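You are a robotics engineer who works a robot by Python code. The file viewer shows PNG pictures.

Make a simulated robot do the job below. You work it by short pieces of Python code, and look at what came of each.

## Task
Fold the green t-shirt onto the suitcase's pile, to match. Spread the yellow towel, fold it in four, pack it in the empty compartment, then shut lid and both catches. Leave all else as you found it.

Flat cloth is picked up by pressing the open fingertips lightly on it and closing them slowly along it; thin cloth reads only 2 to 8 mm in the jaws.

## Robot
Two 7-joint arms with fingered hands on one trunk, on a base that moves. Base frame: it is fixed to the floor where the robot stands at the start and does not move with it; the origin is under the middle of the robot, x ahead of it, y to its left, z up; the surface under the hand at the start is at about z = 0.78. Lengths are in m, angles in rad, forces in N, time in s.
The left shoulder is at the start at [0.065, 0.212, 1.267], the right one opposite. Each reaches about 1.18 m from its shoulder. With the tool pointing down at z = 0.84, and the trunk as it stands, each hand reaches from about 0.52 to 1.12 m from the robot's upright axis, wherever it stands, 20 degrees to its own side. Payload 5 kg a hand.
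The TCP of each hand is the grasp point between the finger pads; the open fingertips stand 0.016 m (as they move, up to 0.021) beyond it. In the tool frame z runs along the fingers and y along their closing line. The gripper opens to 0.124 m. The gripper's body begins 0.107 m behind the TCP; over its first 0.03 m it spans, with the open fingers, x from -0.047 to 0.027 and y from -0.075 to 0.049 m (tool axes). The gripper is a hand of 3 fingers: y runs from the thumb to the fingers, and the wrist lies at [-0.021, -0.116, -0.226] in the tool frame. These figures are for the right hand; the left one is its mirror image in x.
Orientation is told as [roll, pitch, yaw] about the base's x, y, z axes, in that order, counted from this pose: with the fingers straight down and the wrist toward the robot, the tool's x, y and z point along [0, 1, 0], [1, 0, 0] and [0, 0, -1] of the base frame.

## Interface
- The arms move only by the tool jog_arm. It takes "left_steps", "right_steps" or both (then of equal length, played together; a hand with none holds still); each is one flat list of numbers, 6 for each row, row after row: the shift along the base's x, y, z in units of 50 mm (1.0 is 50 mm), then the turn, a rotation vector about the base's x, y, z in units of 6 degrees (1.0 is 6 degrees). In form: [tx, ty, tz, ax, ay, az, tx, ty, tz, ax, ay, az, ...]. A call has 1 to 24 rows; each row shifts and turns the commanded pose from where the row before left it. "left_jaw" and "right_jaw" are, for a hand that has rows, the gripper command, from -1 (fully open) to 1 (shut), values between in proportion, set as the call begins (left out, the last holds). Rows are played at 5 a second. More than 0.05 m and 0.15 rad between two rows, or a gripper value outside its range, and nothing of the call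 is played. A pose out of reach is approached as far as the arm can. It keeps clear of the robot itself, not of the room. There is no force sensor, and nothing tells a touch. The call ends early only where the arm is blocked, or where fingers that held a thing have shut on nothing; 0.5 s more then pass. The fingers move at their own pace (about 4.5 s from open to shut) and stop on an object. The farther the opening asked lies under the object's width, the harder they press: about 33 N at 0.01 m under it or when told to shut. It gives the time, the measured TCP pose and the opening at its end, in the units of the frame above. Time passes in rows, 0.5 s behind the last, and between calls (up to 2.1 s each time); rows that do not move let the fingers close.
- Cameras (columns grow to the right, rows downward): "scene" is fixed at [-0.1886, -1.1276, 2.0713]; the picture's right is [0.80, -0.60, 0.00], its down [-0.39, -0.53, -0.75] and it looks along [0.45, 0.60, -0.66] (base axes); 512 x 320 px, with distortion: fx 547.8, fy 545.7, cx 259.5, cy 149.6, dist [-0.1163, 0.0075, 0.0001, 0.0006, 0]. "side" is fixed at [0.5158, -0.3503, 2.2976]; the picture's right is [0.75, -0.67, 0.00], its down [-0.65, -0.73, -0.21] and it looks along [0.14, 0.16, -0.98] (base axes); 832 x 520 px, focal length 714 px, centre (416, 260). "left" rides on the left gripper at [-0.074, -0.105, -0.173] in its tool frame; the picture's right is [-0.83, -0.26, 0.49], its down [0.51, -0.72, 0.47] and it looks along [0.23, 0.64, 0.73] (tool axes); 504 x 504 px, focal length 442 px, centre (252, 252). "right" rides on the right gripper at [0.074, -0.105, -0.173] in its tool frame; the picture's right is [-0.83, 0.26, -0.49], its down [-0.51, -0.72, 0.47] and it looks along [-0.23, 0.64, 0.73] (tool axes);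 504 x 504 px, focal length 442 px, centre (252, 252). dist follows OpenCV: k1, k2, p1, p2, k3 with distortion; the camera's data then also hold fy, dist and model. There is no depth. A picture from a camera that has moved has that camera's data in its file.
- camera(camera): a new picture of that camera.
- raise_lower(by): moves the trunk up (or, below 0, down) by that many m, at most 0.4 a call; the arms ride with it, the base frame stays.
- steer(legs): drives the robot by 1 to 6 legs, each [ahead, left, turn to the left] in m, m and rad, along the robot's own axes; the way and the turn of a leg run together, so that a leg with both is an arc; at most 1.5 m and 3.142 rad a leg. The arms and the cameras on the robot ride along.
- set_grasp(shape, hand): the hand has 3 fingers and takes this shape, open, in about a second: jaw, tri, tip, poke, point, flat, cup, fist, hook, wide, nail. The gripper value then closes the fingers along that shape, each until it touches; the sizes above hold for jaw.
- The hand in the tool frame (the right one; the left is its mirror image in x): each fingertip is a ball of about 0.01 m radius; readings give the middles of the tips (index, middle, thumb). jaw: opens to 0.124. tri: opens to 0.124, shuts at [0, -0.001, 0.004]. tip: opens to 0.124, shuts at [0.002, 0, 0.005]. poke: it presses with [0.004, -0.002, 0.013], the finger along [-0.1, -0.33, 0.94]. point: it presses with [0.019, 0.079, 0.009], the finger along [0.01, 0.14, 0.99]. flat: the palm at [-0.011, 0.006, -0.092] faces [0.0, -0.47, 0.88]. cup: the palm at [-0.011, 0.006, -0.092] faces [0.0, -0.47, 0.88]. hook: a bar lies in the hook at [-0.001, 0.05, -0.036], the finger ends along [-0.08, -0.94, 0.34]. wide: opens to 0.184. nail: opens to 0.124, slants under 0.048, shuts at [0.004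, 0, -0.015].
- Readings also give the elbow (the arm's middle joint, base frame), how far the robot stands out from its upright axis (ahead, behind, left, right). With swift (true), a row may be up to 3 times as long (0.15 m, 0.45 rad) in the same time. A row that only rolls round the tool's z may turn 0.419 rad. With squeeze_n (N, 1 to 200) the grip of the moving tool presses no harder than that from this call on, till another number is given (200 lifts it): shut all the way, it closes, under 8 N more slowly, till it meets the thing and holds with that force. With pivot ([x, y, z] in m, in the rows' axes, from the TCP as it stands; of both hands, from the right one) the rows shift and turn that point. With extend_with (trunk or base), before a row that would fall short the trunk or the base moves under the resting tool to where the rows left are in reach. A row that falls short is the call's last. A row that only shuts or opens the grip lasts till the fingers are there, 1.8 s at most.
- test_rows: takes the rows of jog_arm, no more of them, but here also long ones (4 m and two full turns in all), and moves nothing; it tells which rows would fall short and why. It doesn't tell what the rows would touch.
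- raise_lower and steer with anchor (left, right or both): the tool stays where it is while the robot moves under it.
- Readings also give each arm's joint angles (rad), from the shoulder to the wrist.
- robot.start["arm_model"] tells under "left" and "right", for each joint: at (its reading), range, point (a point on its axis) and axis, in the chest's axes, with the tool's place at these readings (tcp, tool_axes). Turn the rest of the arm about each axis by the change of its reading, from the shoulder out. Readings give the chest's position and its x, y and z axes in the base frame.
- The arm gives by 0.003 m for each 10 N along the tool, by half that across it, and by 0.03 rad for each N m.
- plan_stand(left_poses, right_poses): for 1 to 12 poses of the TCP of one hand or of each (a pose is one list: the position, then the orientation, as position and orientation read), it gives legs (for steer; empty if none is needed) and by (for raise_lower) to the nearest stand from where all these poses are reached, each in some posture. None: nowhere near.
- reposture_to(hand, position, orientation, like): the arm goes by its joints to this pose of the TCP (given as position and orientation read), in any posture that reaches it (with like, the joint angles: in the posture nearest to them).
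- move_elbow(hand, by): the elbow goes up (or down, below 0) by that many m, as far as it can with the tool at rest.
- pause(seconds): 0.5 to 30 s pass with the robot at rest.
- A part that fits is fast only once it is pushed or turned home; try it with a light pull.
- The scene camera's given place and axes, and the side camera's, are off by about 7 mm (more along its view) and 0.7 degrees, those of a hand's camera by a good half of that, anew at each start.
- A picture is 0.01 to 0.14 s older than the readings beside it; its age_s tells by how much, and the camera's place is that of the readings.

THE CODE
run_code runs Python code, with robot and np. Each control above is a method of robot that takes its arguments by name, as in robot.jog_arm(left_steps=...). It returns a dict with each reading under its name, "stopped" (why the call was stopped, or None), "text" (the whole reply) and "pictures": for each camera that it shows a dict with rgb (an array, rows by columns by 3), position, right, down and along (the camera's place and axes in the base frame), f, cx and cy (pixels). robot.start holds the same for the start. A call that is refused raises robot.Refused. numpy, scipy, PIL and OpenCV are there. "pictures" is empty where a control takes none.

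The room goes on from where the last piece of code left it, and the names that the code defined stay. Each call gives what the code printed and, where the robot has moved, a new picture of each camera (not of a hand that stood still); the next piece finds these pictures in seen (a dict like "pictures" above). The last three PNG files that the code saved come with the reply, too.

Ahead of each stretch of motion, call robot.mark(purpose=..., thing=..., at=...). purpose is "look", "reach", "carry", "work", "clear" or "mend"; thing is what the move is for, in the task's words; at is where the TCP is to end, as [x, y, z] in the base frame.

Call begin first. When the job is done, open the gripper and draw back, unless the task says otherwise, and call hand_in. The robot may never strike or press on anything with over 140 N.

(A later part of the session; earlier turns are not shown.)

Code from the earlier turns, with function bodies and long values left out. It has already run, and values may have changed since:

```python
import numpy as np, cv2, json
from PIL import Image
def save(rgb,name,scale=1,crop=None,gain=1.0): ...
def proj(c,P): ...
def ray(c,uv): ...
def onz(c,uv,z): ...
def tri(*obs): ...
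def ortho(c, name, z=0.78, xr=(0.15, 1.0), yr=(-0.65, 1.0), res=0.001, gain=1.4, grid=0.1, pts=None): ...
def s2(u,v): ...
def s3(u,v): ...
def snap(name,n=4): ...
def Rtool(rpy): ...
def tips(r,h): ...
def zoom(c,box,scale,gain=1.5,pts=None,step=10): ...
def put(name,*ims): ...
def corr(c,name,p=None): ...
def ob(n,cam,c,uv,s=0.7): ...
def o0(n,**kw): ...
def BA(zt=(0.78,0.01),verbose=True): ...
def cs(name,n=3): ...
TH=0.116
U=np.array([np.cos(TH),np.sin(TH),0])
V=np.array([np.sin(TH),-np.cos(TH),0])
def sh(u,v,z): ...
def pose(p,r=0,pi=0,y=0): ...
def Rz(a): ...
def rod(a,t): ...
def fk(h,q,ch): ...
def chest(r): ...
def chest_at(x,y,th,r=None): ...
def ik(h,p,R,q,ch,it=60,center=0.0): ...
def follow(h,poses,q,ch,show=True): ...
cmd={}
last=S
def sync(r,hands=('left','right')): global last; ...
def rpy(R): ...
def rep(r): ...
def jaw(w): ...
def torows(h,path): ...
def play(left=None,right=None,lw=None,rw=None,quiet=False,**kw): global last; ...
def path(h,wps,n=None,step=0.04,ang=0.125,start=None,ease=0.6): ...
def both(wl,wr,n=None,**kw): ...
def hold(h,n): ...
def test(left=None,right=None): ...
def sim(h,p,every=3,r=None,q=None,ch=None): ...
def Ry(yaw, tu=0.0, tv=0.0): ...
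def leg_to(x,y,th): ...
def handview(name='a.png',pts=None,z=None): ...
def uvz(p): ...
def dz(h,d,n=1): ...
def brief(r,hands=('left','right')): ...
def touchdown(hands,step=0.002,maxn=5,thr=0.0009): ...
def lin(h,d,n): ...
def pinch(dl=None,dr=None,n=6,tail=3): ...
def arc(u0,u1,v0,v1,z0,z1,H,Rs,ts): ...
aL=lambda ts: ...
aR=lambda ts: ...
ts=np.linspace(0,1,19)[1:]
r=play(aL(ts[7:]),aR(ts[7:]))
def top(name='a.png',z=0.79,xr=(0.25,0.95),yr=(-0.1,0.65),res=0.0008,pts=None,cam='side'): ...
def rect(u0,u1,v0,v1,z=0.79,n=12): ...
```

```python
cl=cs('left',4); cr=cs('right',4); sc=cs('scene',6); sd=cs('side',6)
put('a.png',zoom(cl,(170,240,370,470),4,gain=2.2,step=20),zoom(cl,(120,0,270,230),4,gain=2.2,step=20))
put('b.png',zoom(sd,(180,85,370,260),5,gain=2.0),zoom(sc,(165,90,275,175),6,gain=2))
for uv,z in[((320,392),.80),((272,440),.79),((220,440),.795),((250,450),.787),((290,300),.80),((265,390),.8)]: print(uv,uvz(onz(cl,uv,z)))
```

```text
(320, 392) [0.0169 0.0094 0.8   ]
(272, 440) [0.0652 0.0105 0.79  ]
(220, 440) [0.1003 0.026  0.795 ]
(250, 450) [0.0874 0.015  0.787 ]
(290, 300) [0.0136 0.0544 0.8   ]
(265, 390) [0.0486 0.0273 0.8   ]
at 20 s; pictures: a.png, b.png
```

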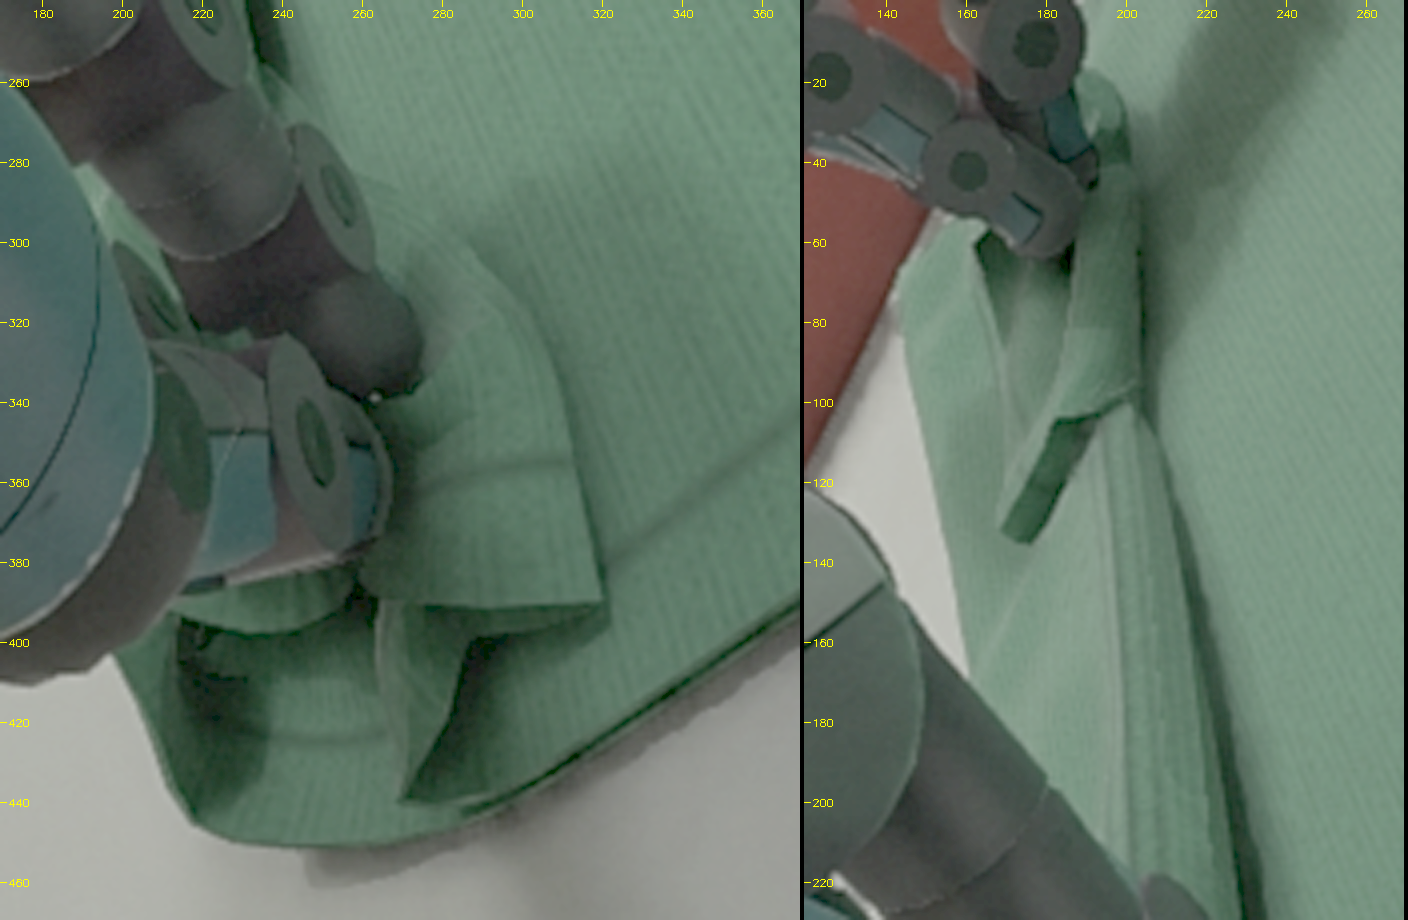

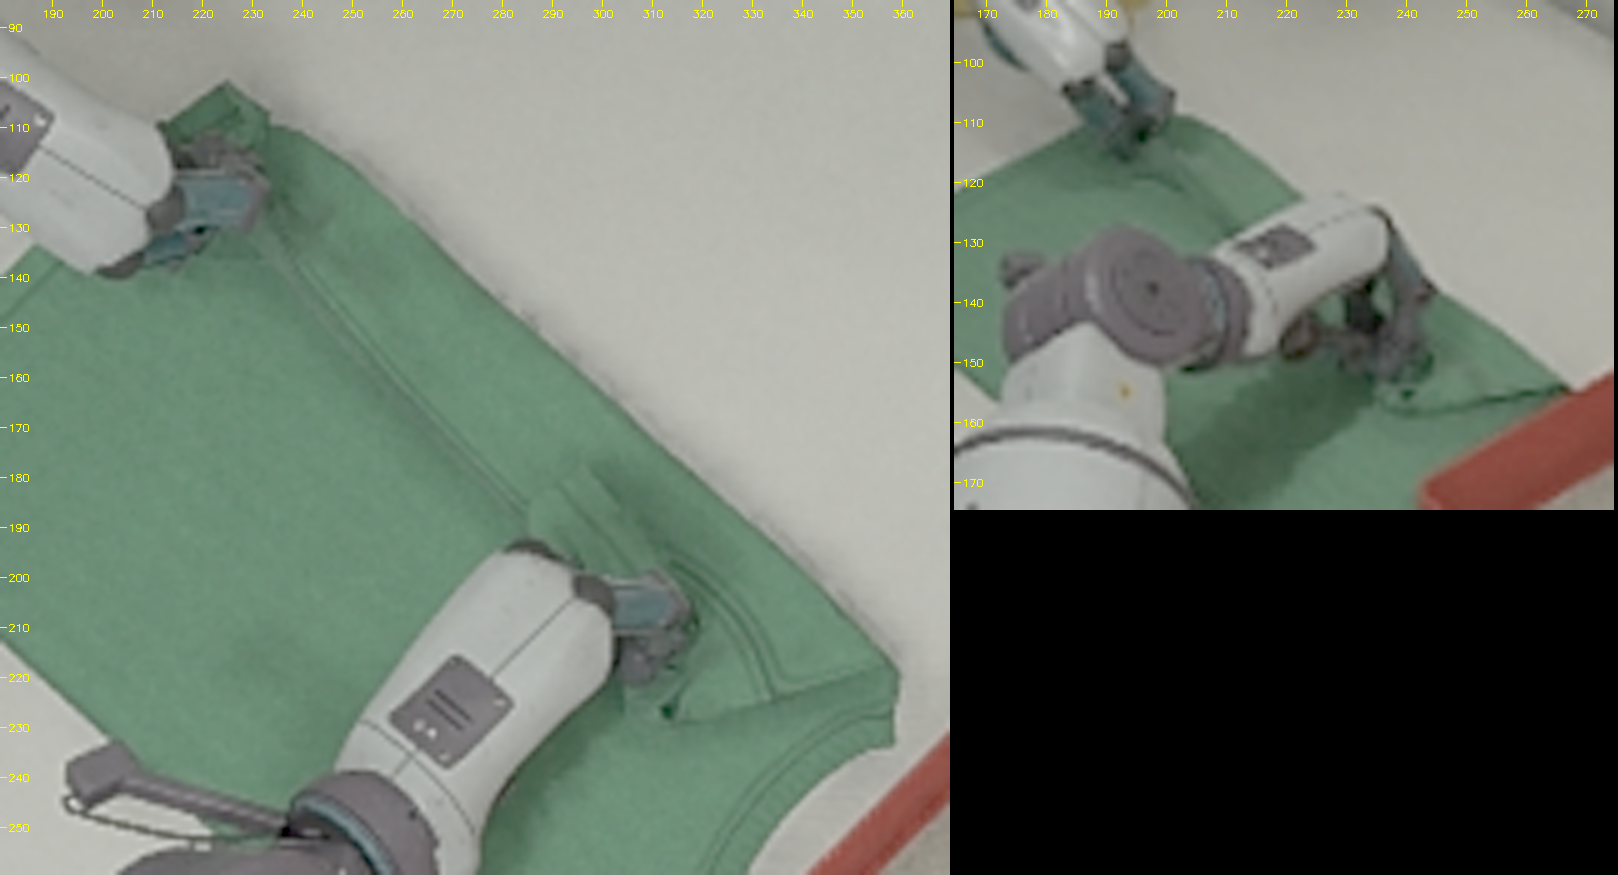

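```python
robot.mark(purpose='clear',thing='green t-shirt',at=sh(-0.10,0.327,0.87).tolist())
a=lin('left',-0.008*U+[0,0,0.004],6); b=lin('right',-0.016*U+[0,0,0.002],6)
a+=path('left',[(sh(0.0,0.04,0.835),Ry(TH-np.pi/2,0.35)),(sh(-0.08,0.04,0.87),Ry(TH-np.pi/2,0.1))],7,start=a[-1])
b+=path('right',[(sh(-0.055,0.327,0.826),Ry(TH,0.35)),(sh(-0.13,0.327,0.87),Ry(TH,0.1))],7,start=b[-1])
r=play(a,b,lw=0.036,rw=0.04)
c=top(pts=rect(-0.088,0.088,0,0.44))
```

```text
t 23.3 stopped None base [-0.1471, 0.2071, 0.11] chest z 1.2755
  left [0.4971, 0.3915, 0.8695] [0.105, 0.0, -1.454] w 0.036 d [-0.0001 -0.0001 -0.0005] tipz [0.8637 0.8659 0.8657] elb [0.11 0.66 0.91] q [ 0.95  0.48 -0.41  1.83  1.18 -1.61 -0.91]
  right [0.4814, 0.1001, 0.8693] [0.002, -0.106, 0.119] w 0.0406 d [ 0.0007 -0.0007 -0.0007] tipz [0.8676 0.8679 0.8634] elb [ 0.11 -0.28  0.92] q [ 0.74  0.72 -0.55  2.28  0.28 -1.5   0.82]
at 23 s; pictures: scene, right, left, side, a.png
```

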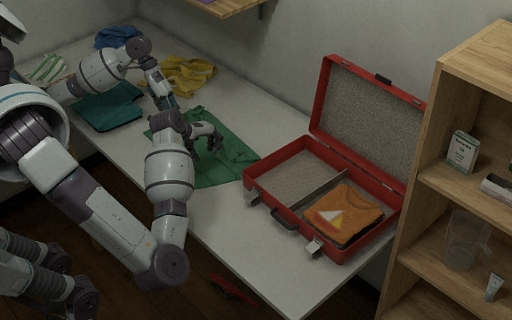

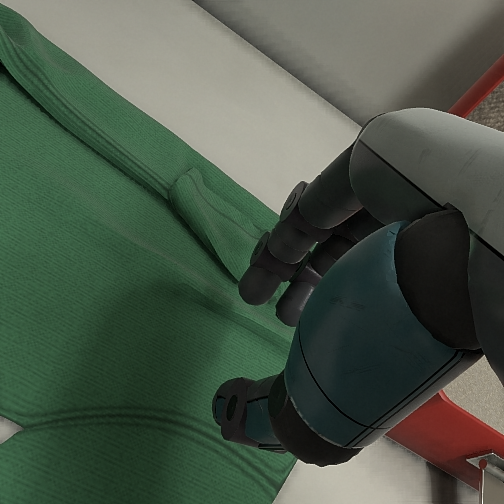

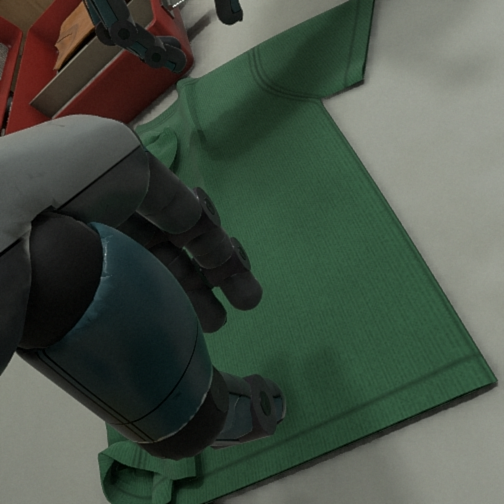

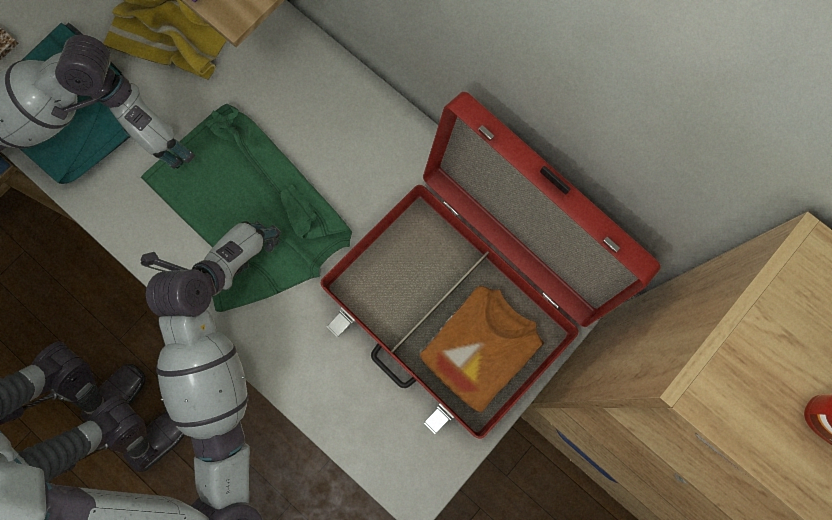

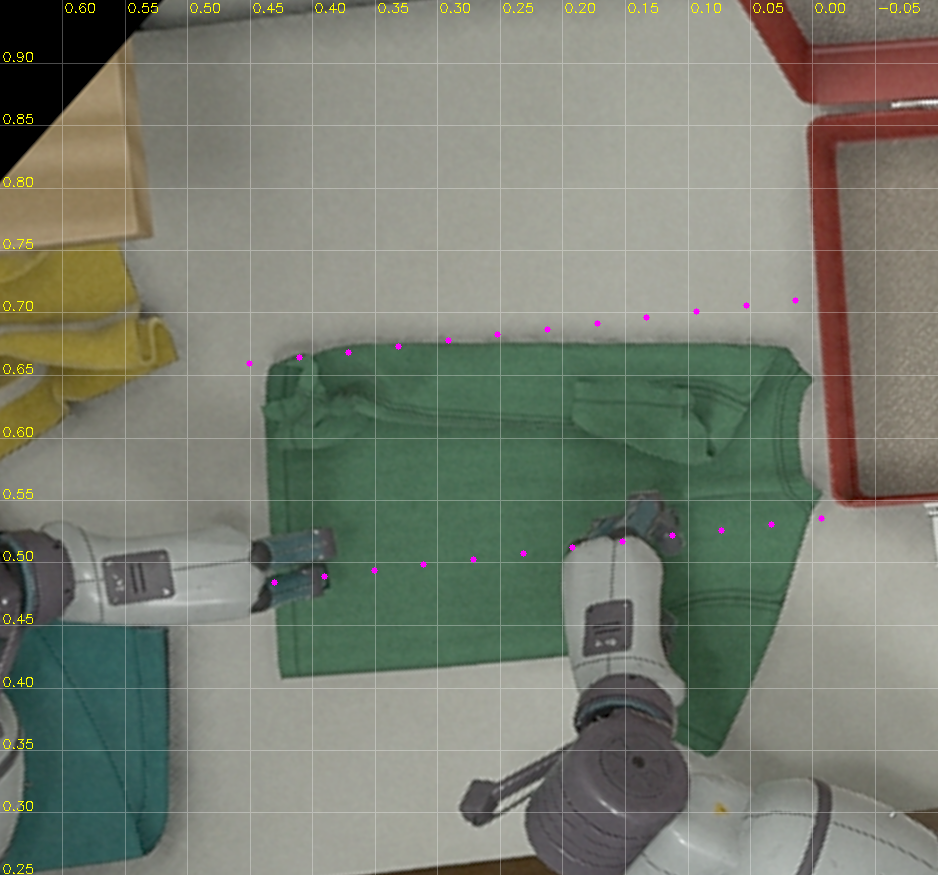

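```python
sd=cs('side',8); sc=cs('scene',6); cl=cs('left',3); cr=cs('right',3)
def enh(im,lo=None):
    lab=cv2.cvtColor(im,cv2.COLOR_RGB2LAB); lab[...,0]=cv2.createCLAHE(3.0,(4,4)).apply(lab[...,0]); return cv2.cvtColor(lab,cv2.COLOR_LAB2RGB)
def orth2(c,name,**kw):
    d=dict(c); d['rgb']=enh(c['rgb']); kw.setdefault('grid',0.05); kw.setdefault('gain',1.2); return ortho(d,name,**kw)
_=orth2(sd,'a.png',z=0.79,xr=(0.3,0.75),yr=(-0.05,0.5),res=0.0004)
_=orth2(cl,'b.png',z=0.789,xr=(0.3,0.75),yr=(-0.05,0.5),res=0.0005)
_=orth2(cr,'c.png',z=0.789,xr=(0.3,0.75),yr=(-0.05,0.5),res=0.0005)
```

```text
at 23 s; pictures: a.png, b.png, c.png
```

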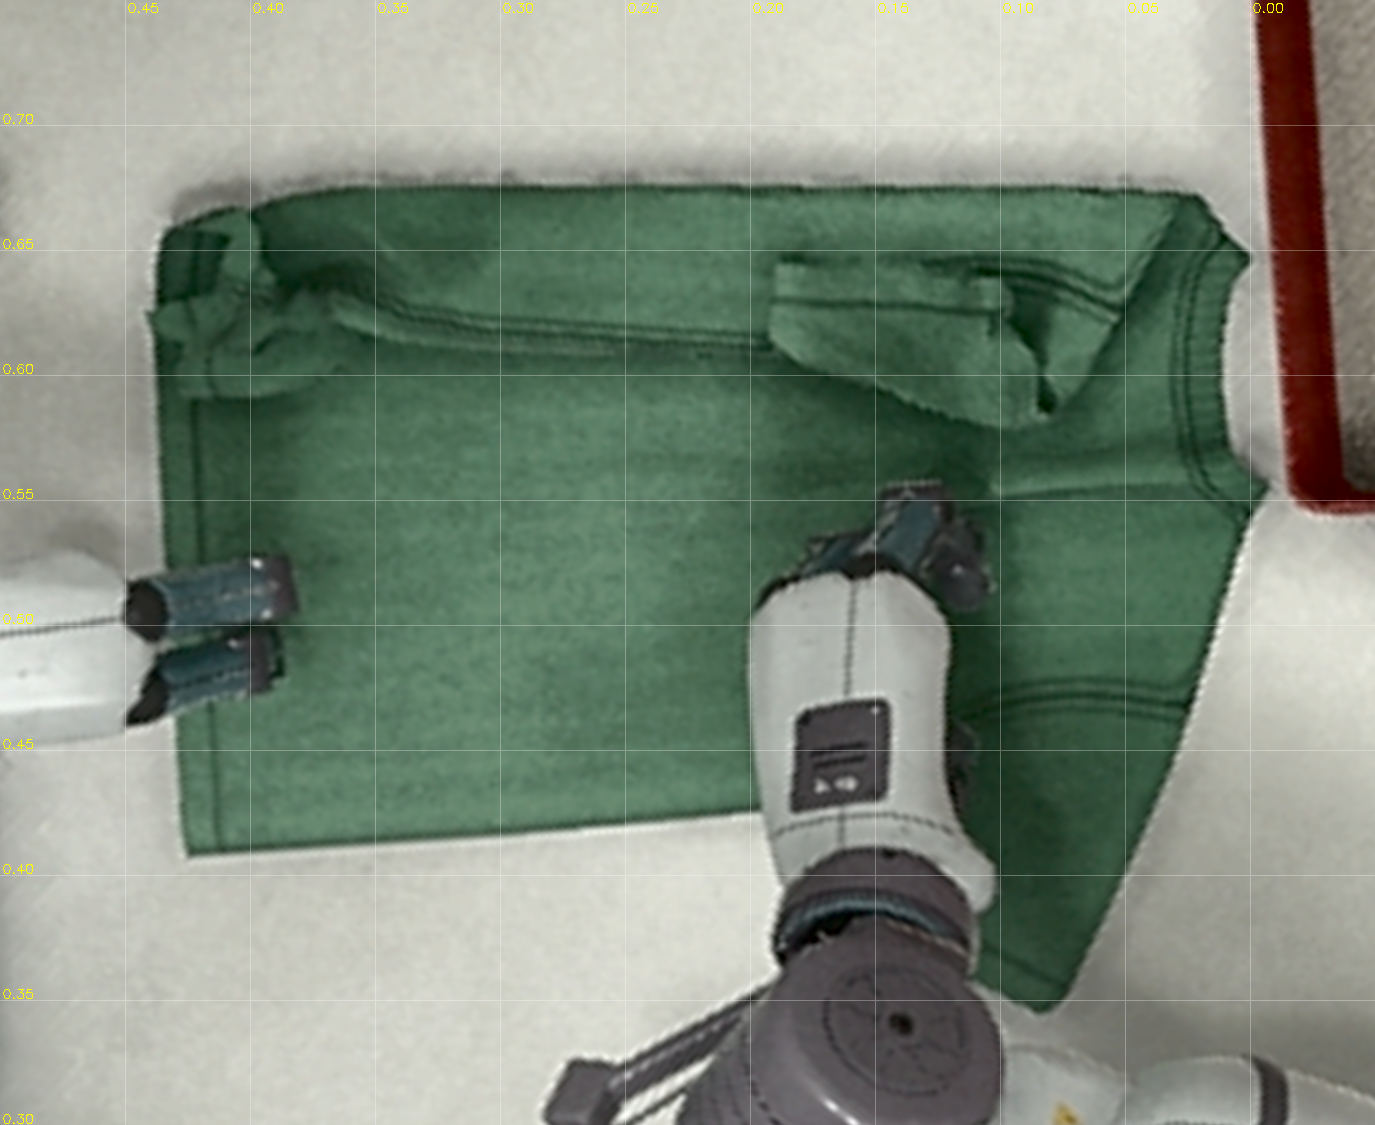

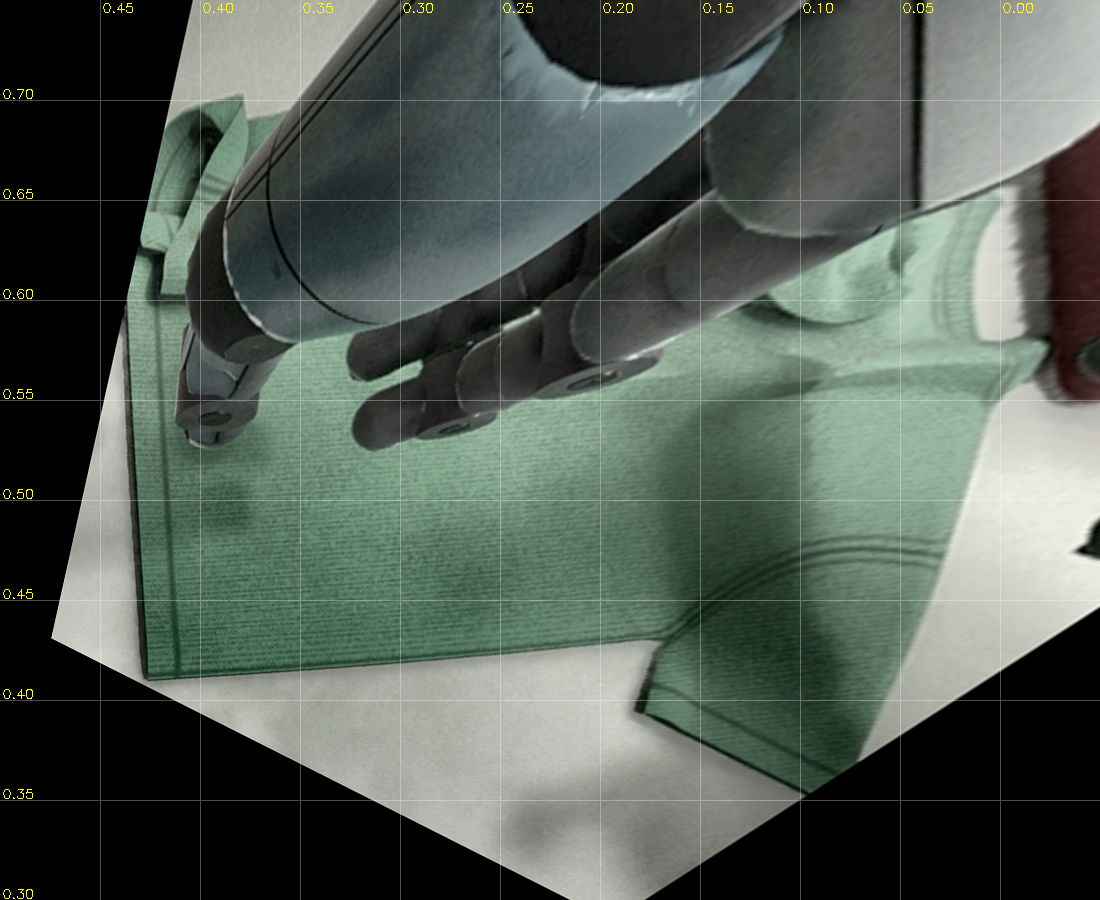

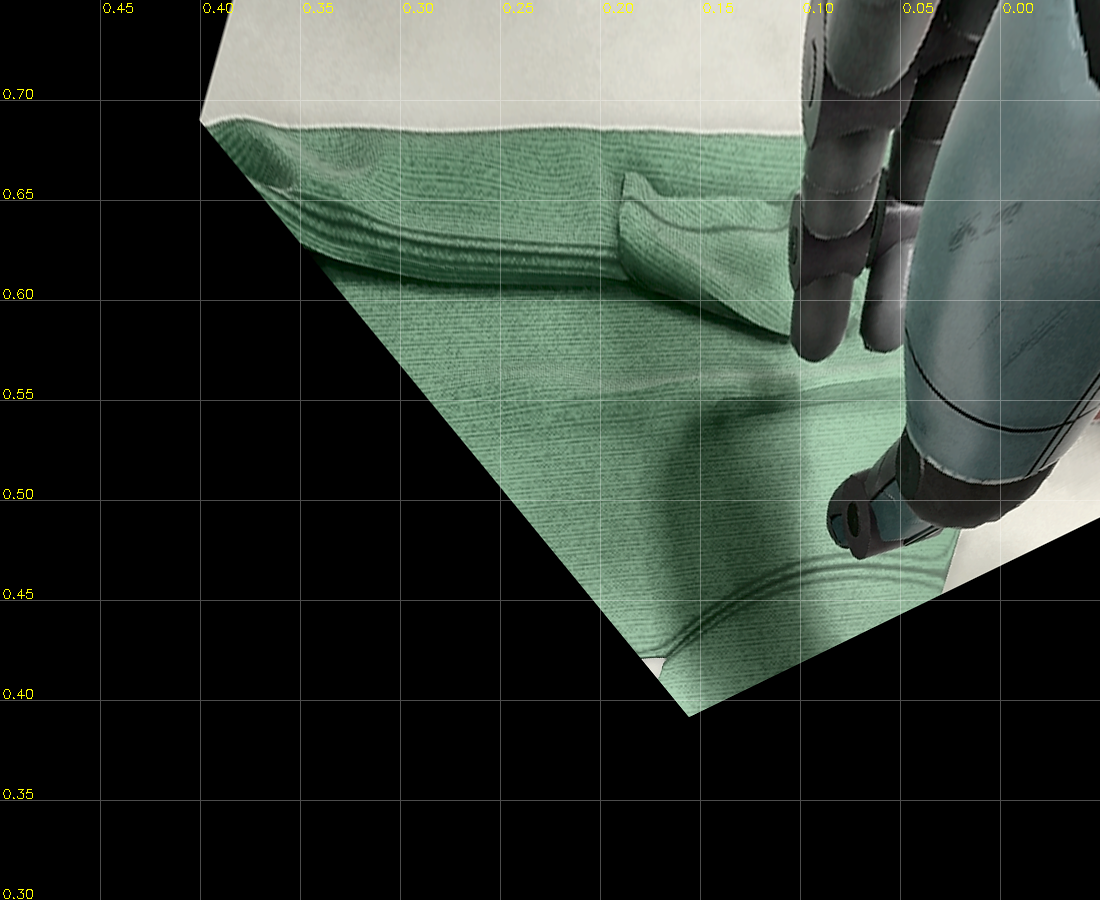

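```python
TH=0.04; U=np.array([np.cos(TH),np.sin(TH),0]); V=np.array([np.sin(TH),-np.cos(TH),0])
def P(x,y,z): return np.array([x,y,z],float)
RL=Ry(0.07); RR_=Ry(0.04)
pl,pr=both([(P(0.445,0.393,0.855),Ry(-0.3)),(P(0.431,0.395,0.811),RL)],[(P(0.42,0.102,0.85),RR_),(P(0.398,0.102,0.809),RR_)],n=12)
sim('left',pl);sim('right',pr+[(P(0.39,0.105,0.80),RR_)]);test(pl,pr)
```

```text
left maxerr 0.0000 minmarg 0.30 min elbow z 0.81 end q [ 0.54  0.28 -0.34  2.21  0.08 -1.6   0.4 ] elb [-0.04  0.56  0.81]
right maxerr 0.0001 minmarg 0.14 min elbow z 0.90 end q [ 0.57  0.72 -0.61  2.36  0.16 -1.56  0.94] elb [ 0.05 -0.28  0.9 ]
every row is in reach
left fingertips at the last pose, as now bent (base frame): [[0.46, 0.389, 0.806], [0.457, 0.412, 0.806], [0.402, 0.393, 0.807]]
right fingertips at the last pose, as now bent (base frame): [[0.428, 0.111, 0.804], [0.429, 0.087, 0.804], [0.368, 0.1, 0.806]]
at 23 s; pictures: scene, side
```

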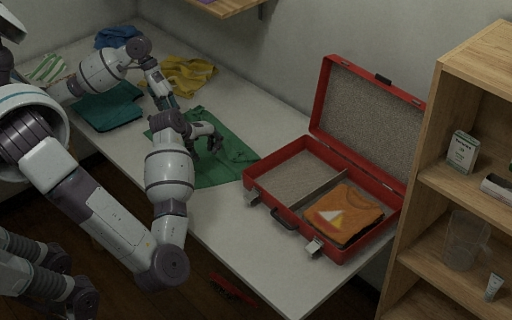

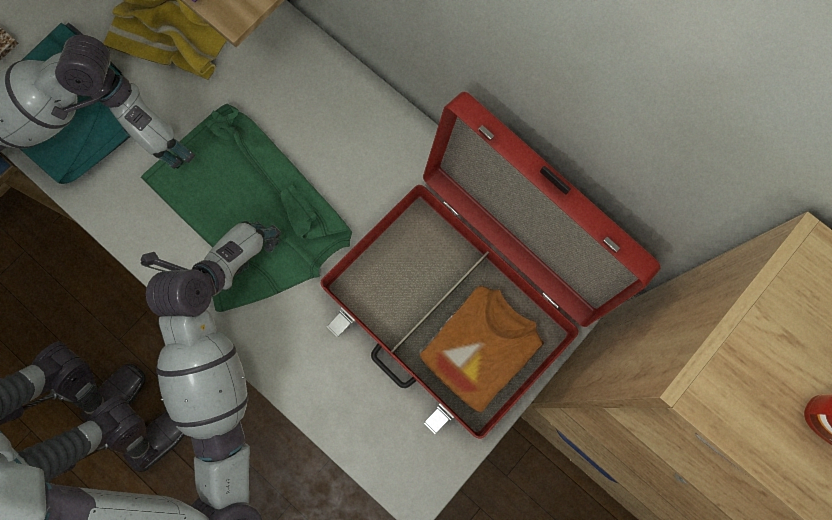

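```python
robot.mark(purpose='reach',thing='green t-shirt',at=[0.398,0.102,0.80])
r=play(pl,pr,lw=0.030,rw=0.040)
ZT=0.785
def tipsmap(h,name=None,z=0.789,w=0.09,res=0.0003,c=None):
    c=c or cs(h,2); p=np.array(last[h+'_position']); t=tips(last,h)
    ortho(c,'_t.png',z=z,xr=(p[0]-w,p[0]+w*1.3),yr=(p[1]-w*1.2,p[1]+w*1.2),res=res,grid=0.02,pts=t,gain=1.9)
    im=np.array(Image.open('_t.png')); import os; os.remove('_t.png'); return im
put('a.png',tipsmap('left'),tipsmap('right'))
```

```text
t 26.8 stopped None base [-0.1472, 0.2071, 0.11] chest z 1.2748
  left [0.4311, 0.3947, 0.8115] [0.0, -0.005, 0.071] w 0.0283 d [ 0.0001 -0.0003  0.0005] tipz [0.8059 0.8062 0.807 ] elb [-0.04  0.55  0.81] q [ 0.54  0.28 -0.34  2.21  0.07 -1.6   0.4 ]
  right [0.3989, 0.1013, 0.8093] [0.002, -0.002, 0.04] w 0.0406 d [ 0.0009 -0.0007  0.0003] tipz [0.8046 0.8048 0.8066] elb [ 0.06 -0.28  0.9 ] q [ 0.59  0.72 -0.6   2.36  0.19 -1.56  0.93]
at 27 s; pictures: scene, right, left, side, a.png
```

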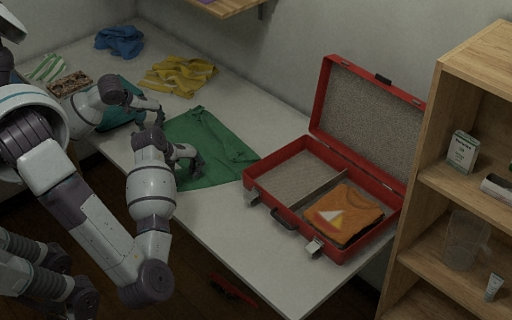

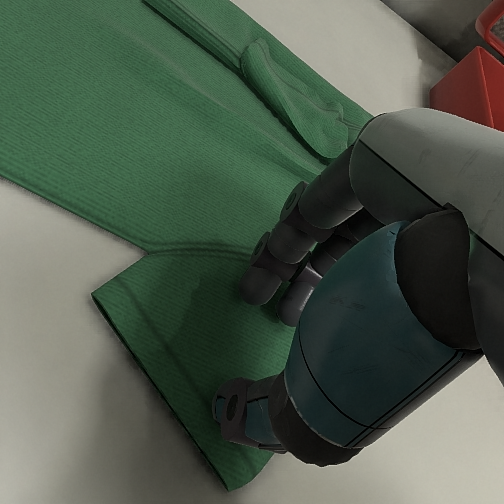

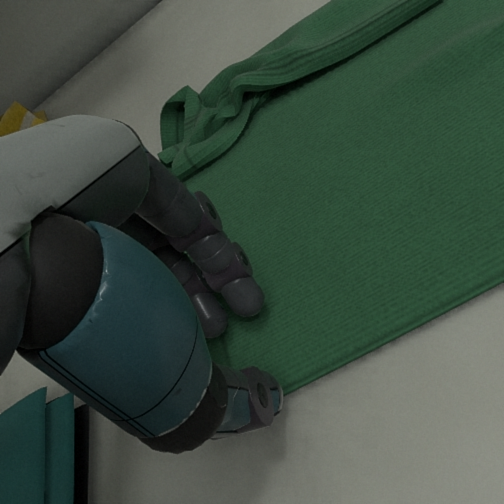

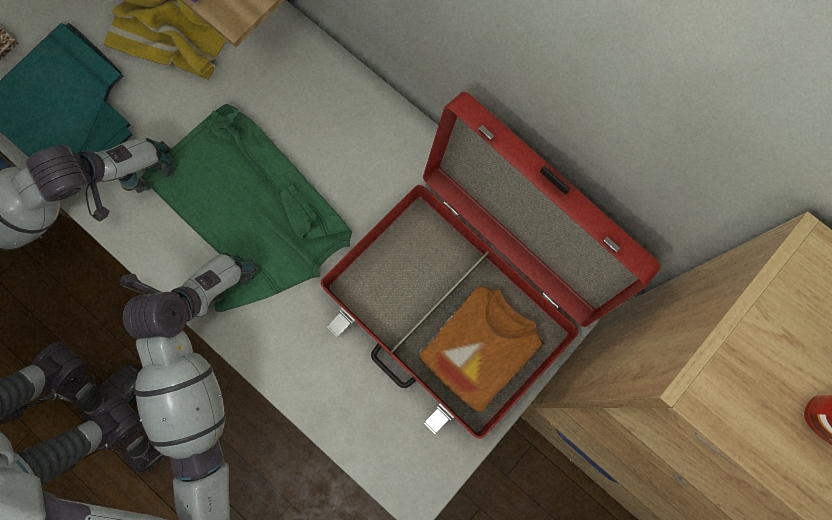

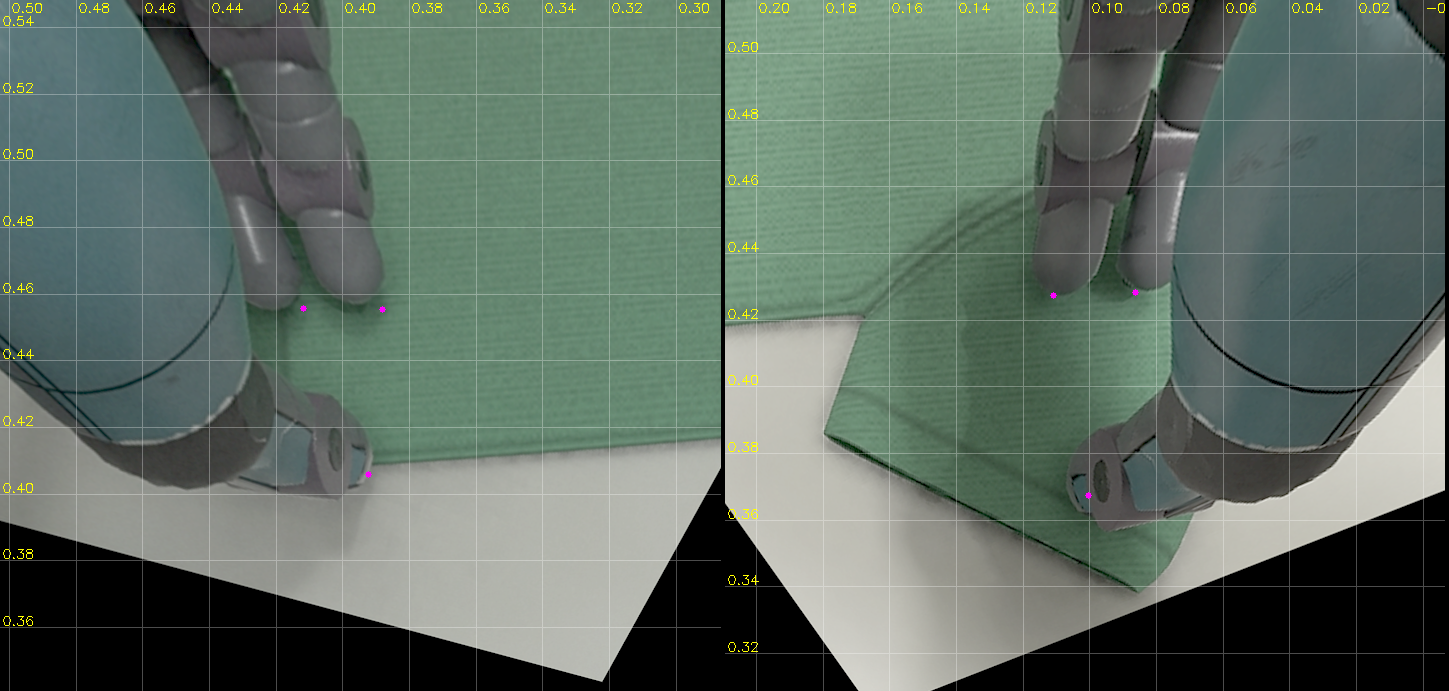

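```python
r=play(path('left',[(P(0.429,0.395,0.8035),RL)],2),path('right',[(P(0.391,0.103,0.8025),RR_)],2),quiet=True); brief(r)
r=touchdown(['left','right'],step=0.002,maxn=4,thr=0.0011)
```

```text
l cmdz 0.8035 d [ 0.   0.3 -0.6] ori [ 2. -3.  0.] tips [5.7 5.4 4.4] | r cmdz 0.8025 d [ 0.9 -0.3 -0.1] ori [ 2. -2.  0.] tips [4.8 4.5 2.6]
l cmdz 0.8015 d [0.7 0.1 0.4] ori [ 2. -5.  0.] tips [5.7 5.4 4.4] | r cmdz 0.8005 d [ 0.8 -0.5  0.3] ori [ 2. -2.  0.] tips [4.8 4.5 2.6]
l cmdz 0.7995 d [ 0.7 -0.2  1.3] ori [ 2. -7.  0.] tips [5.7 4.1 3.9] | r cmdz 0.7985 d [ 0.9 -0.4  1.6] ori [ 2. -2.  0.] tips [5.3 4.5 2.6]
left touch at 0.7995 0.0019 0.0013
right touch at 0.7985 0.0017 0.0014
at 29 s; pictures: scene, right, left, side
```

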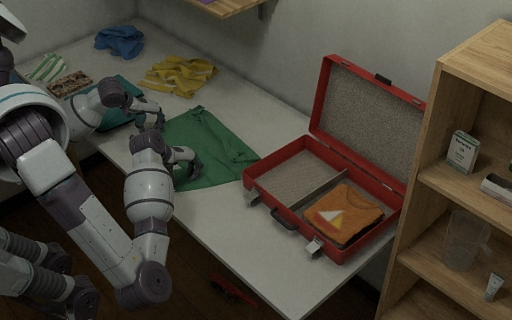

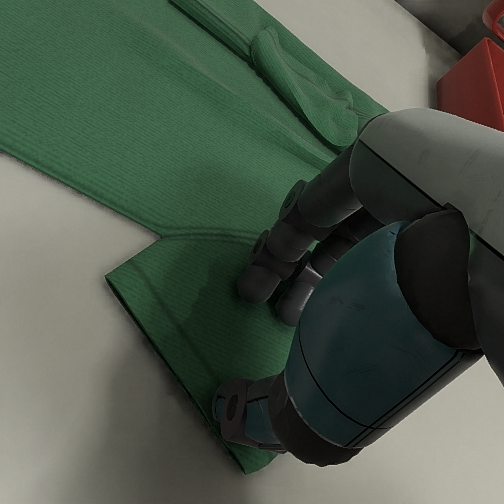

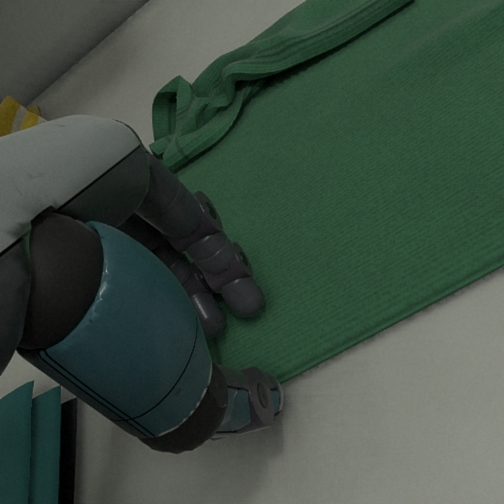

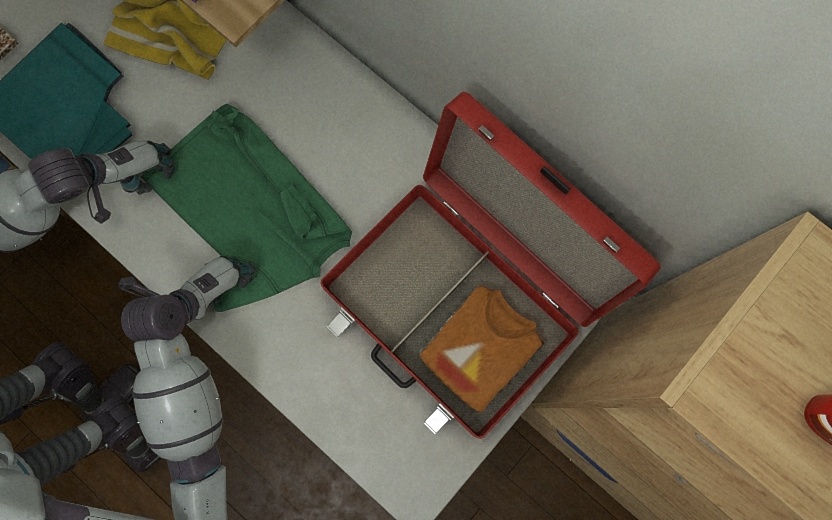

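```python
robot.mark(purpose='work',thing='green t-shirt',at=[0.391,0.103,0.80])
a=lin('left',[0.012,0.001,0],5); a+= [a[-1]]*4
r=play(a,lin('right',[0,0.002,0],9),lw=0,rw=0)
print(r['left_fingertips'],r['right_fingertips'])
sd=cs('side',4); _=orth2(sd,'a.png',z=0.79,xr=(0.3,0.75),yr=(-0.05,0.5),res=0.0005)
put('b.png',zoom(cs('left',2),(160,250,400,450),3.4,gain=2.2,step=20),zoom(cs('right',2),(90,220,330,420),3.4,gain=2.2,step=20))
```

```text
t 30.9 stopped None base [-0.1471, 0.2071, 0.11] chest z 1.2748
  left [0.4414, 0.3956, 0.8011] [0.0, -0.007, 0.07] w 0.0 d [ 0.0004 -0.0004  0.0016] tipz [0.7966 0.7967 0.7968] elb [-0.04  0.55  0.81] q [ 0.54  0.28 -0.34  2.17  0.07 -1.56  0.4 ]
  right [0.3919, 0.1049, 0.8004] [0.002, -0.001, 0.042] w 0.0 d [ 0.0009 -0.0001  0.0019] tipz [0.7954 0.796  0.7956] elb [ 0.05 -0.28  0.9 ] q [ 0.57  0.71 -0.61  2.36  0.16 -1.55  0.94]
[[-0.0076, 0.0025, 0.0045], [0.0149, 0.005, 0.0044], [0.001, -0.0082, 0.0042]] [[0.0093, 0.0034, 0.005], [-0.016, 0.0036, 0.0044], [0.0004, -0.0096, 0.0048]]
at 33 s; pictures: scene, right, left, side, a.png, b.png
```

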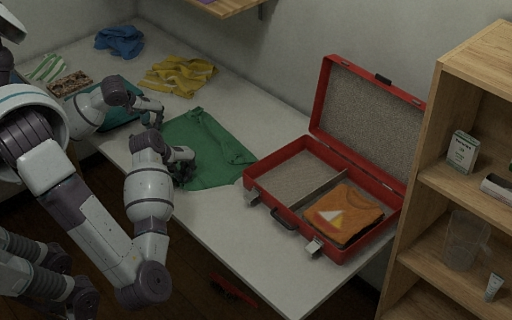

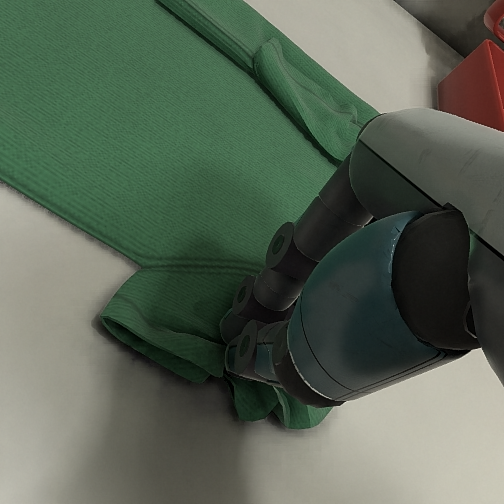

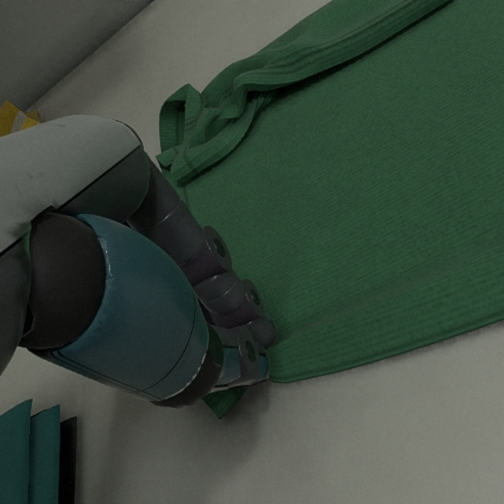

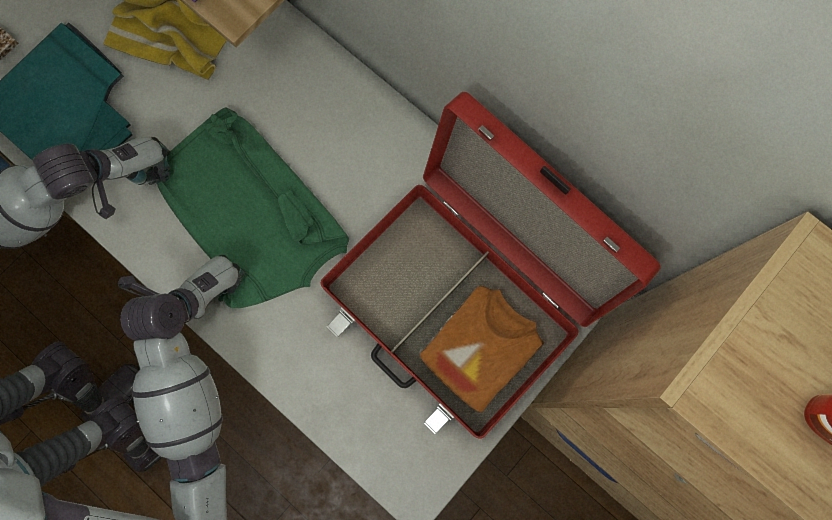

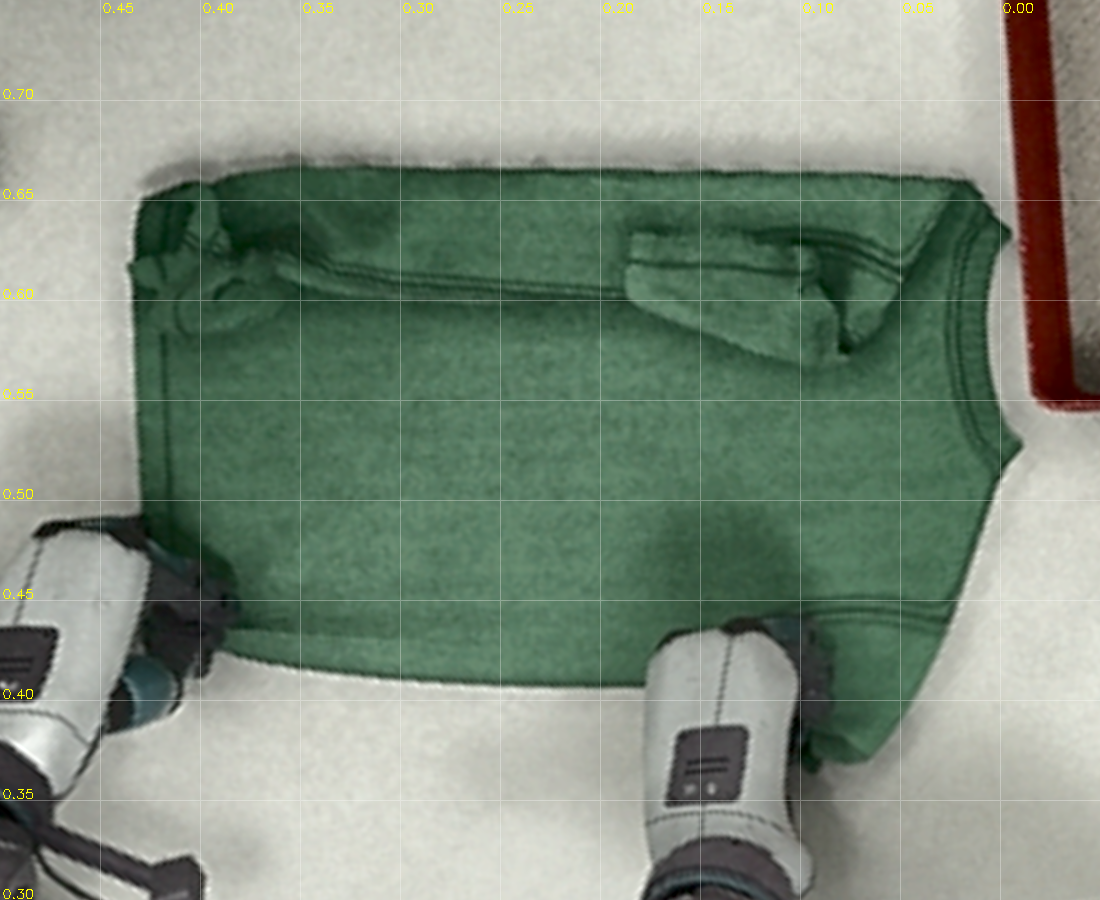

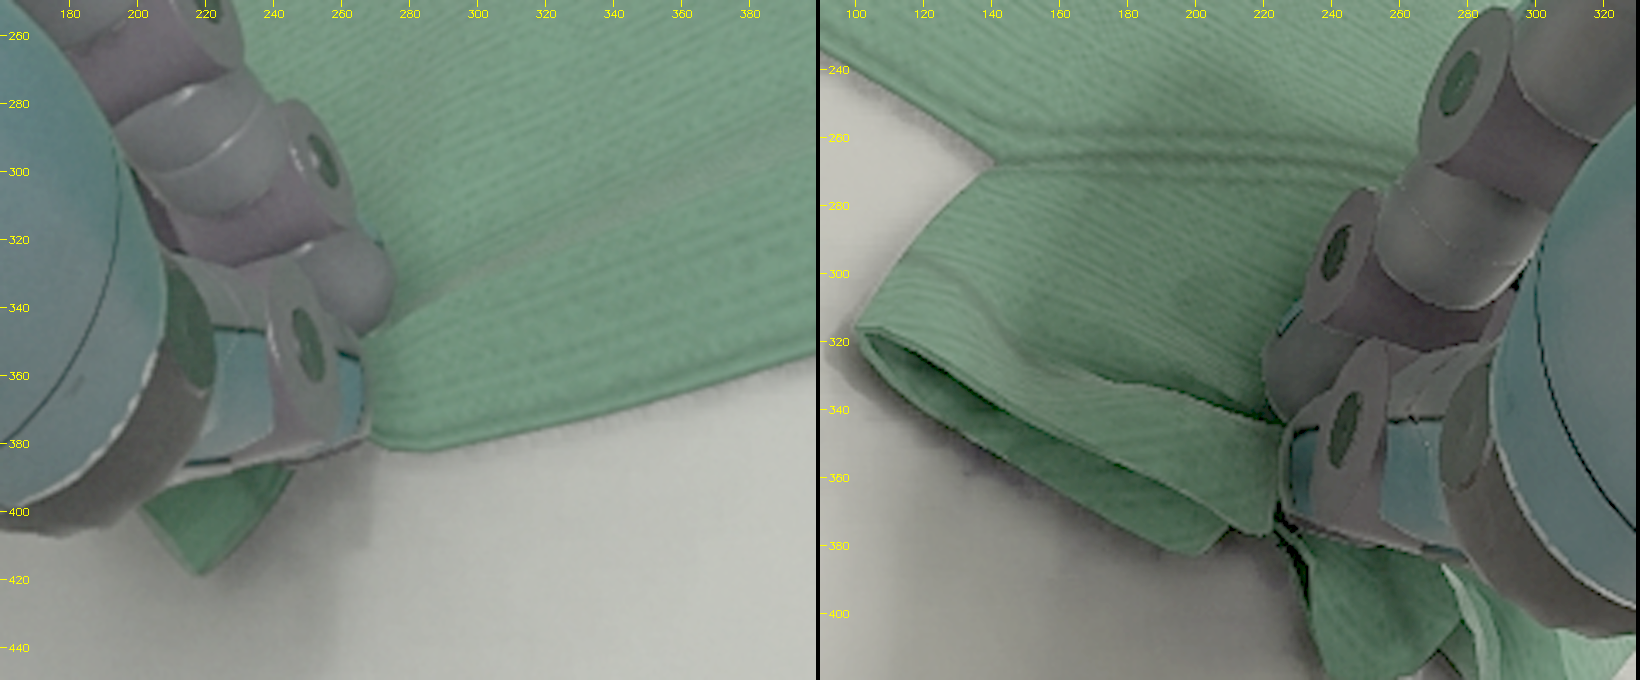

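```python
def arcp(p0,p1,H,Rs,ts):
    p0=np.array(p0);p1=np.array(p1); out=[]
    for t in ts:
        s=(1-np.cos(np.pi*t))/2
        out.append((p0+(p1-p0)*s+np.array([0,0,H*np.sin(np.pi*t)]),Rs(s)))
    return out
ts=np.linspace(0,1,19)[1:]
aL=arcp(cmd['left'][0],P(0.535,0.397,0.814),0.036,lambda s:Ry(0.07-0.07*s,-0.35*s),ts)
aR=arcp(cmd['right'][0],P(0.566,0.103,0.816),0.078,lambda s:Ry(0.04-0.04*s,-0.35*s),ts)
sim('left',aL);sim('right',aR)
robot.mark(purpose='work',thing='green t-shirt',at=[0.566,0.103,0.816])
r=play(aL,aR)
sd=cs('side',4); _=orth2(sd,'a.png',z=0.795,xr=(0.3,0.75),yr=(-0.05,0.5),res=0.0005)
```

```text
left maxerr 0.0002 minmarg 0.14 min elbow z 0.81 end q [ 0.9   0.18 -0.33  1.76  0.28 -1.84  0.28] elb [0.13 0.53 0.86]
right maxerr 0.0002 minmarg 0.14 min elbow z 0.90 end q [ 0.99  0.52 -0.56  1.79  0.55 -1.75  0.7 ] elb [ 0.22 -0.19  0.92]
t 37.2 stopped None base [-0.1471, 0.2071, 0.11] chest z 1.2756
  left [0.5357, 0.3971, 0.814] [-0.012, 0.348, 0.002] w 0.0 d [0.0007 0.0001 0.    ] tipz [0.809  0.808  0.8128] elb [0.13 0.54 0.87] q [ 0.91  0.22 -0.36  1.76  0.32 -1.83  0.32]
  right [0.5659, 0.1028, 0.8156] [-0.016, 0.351, -0.003] w 0.0 d [-0.0001 -0.0002 -0.0004] tipz [0.8101 0.8103 0.8141] elb [ 0.22 -0.19  0.92] q [ 0.99  0.52 -0.56  1.79  0.55 -1.75  0.7 ]
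at 38 s; pictures: scene, right, left, side, a.png
```

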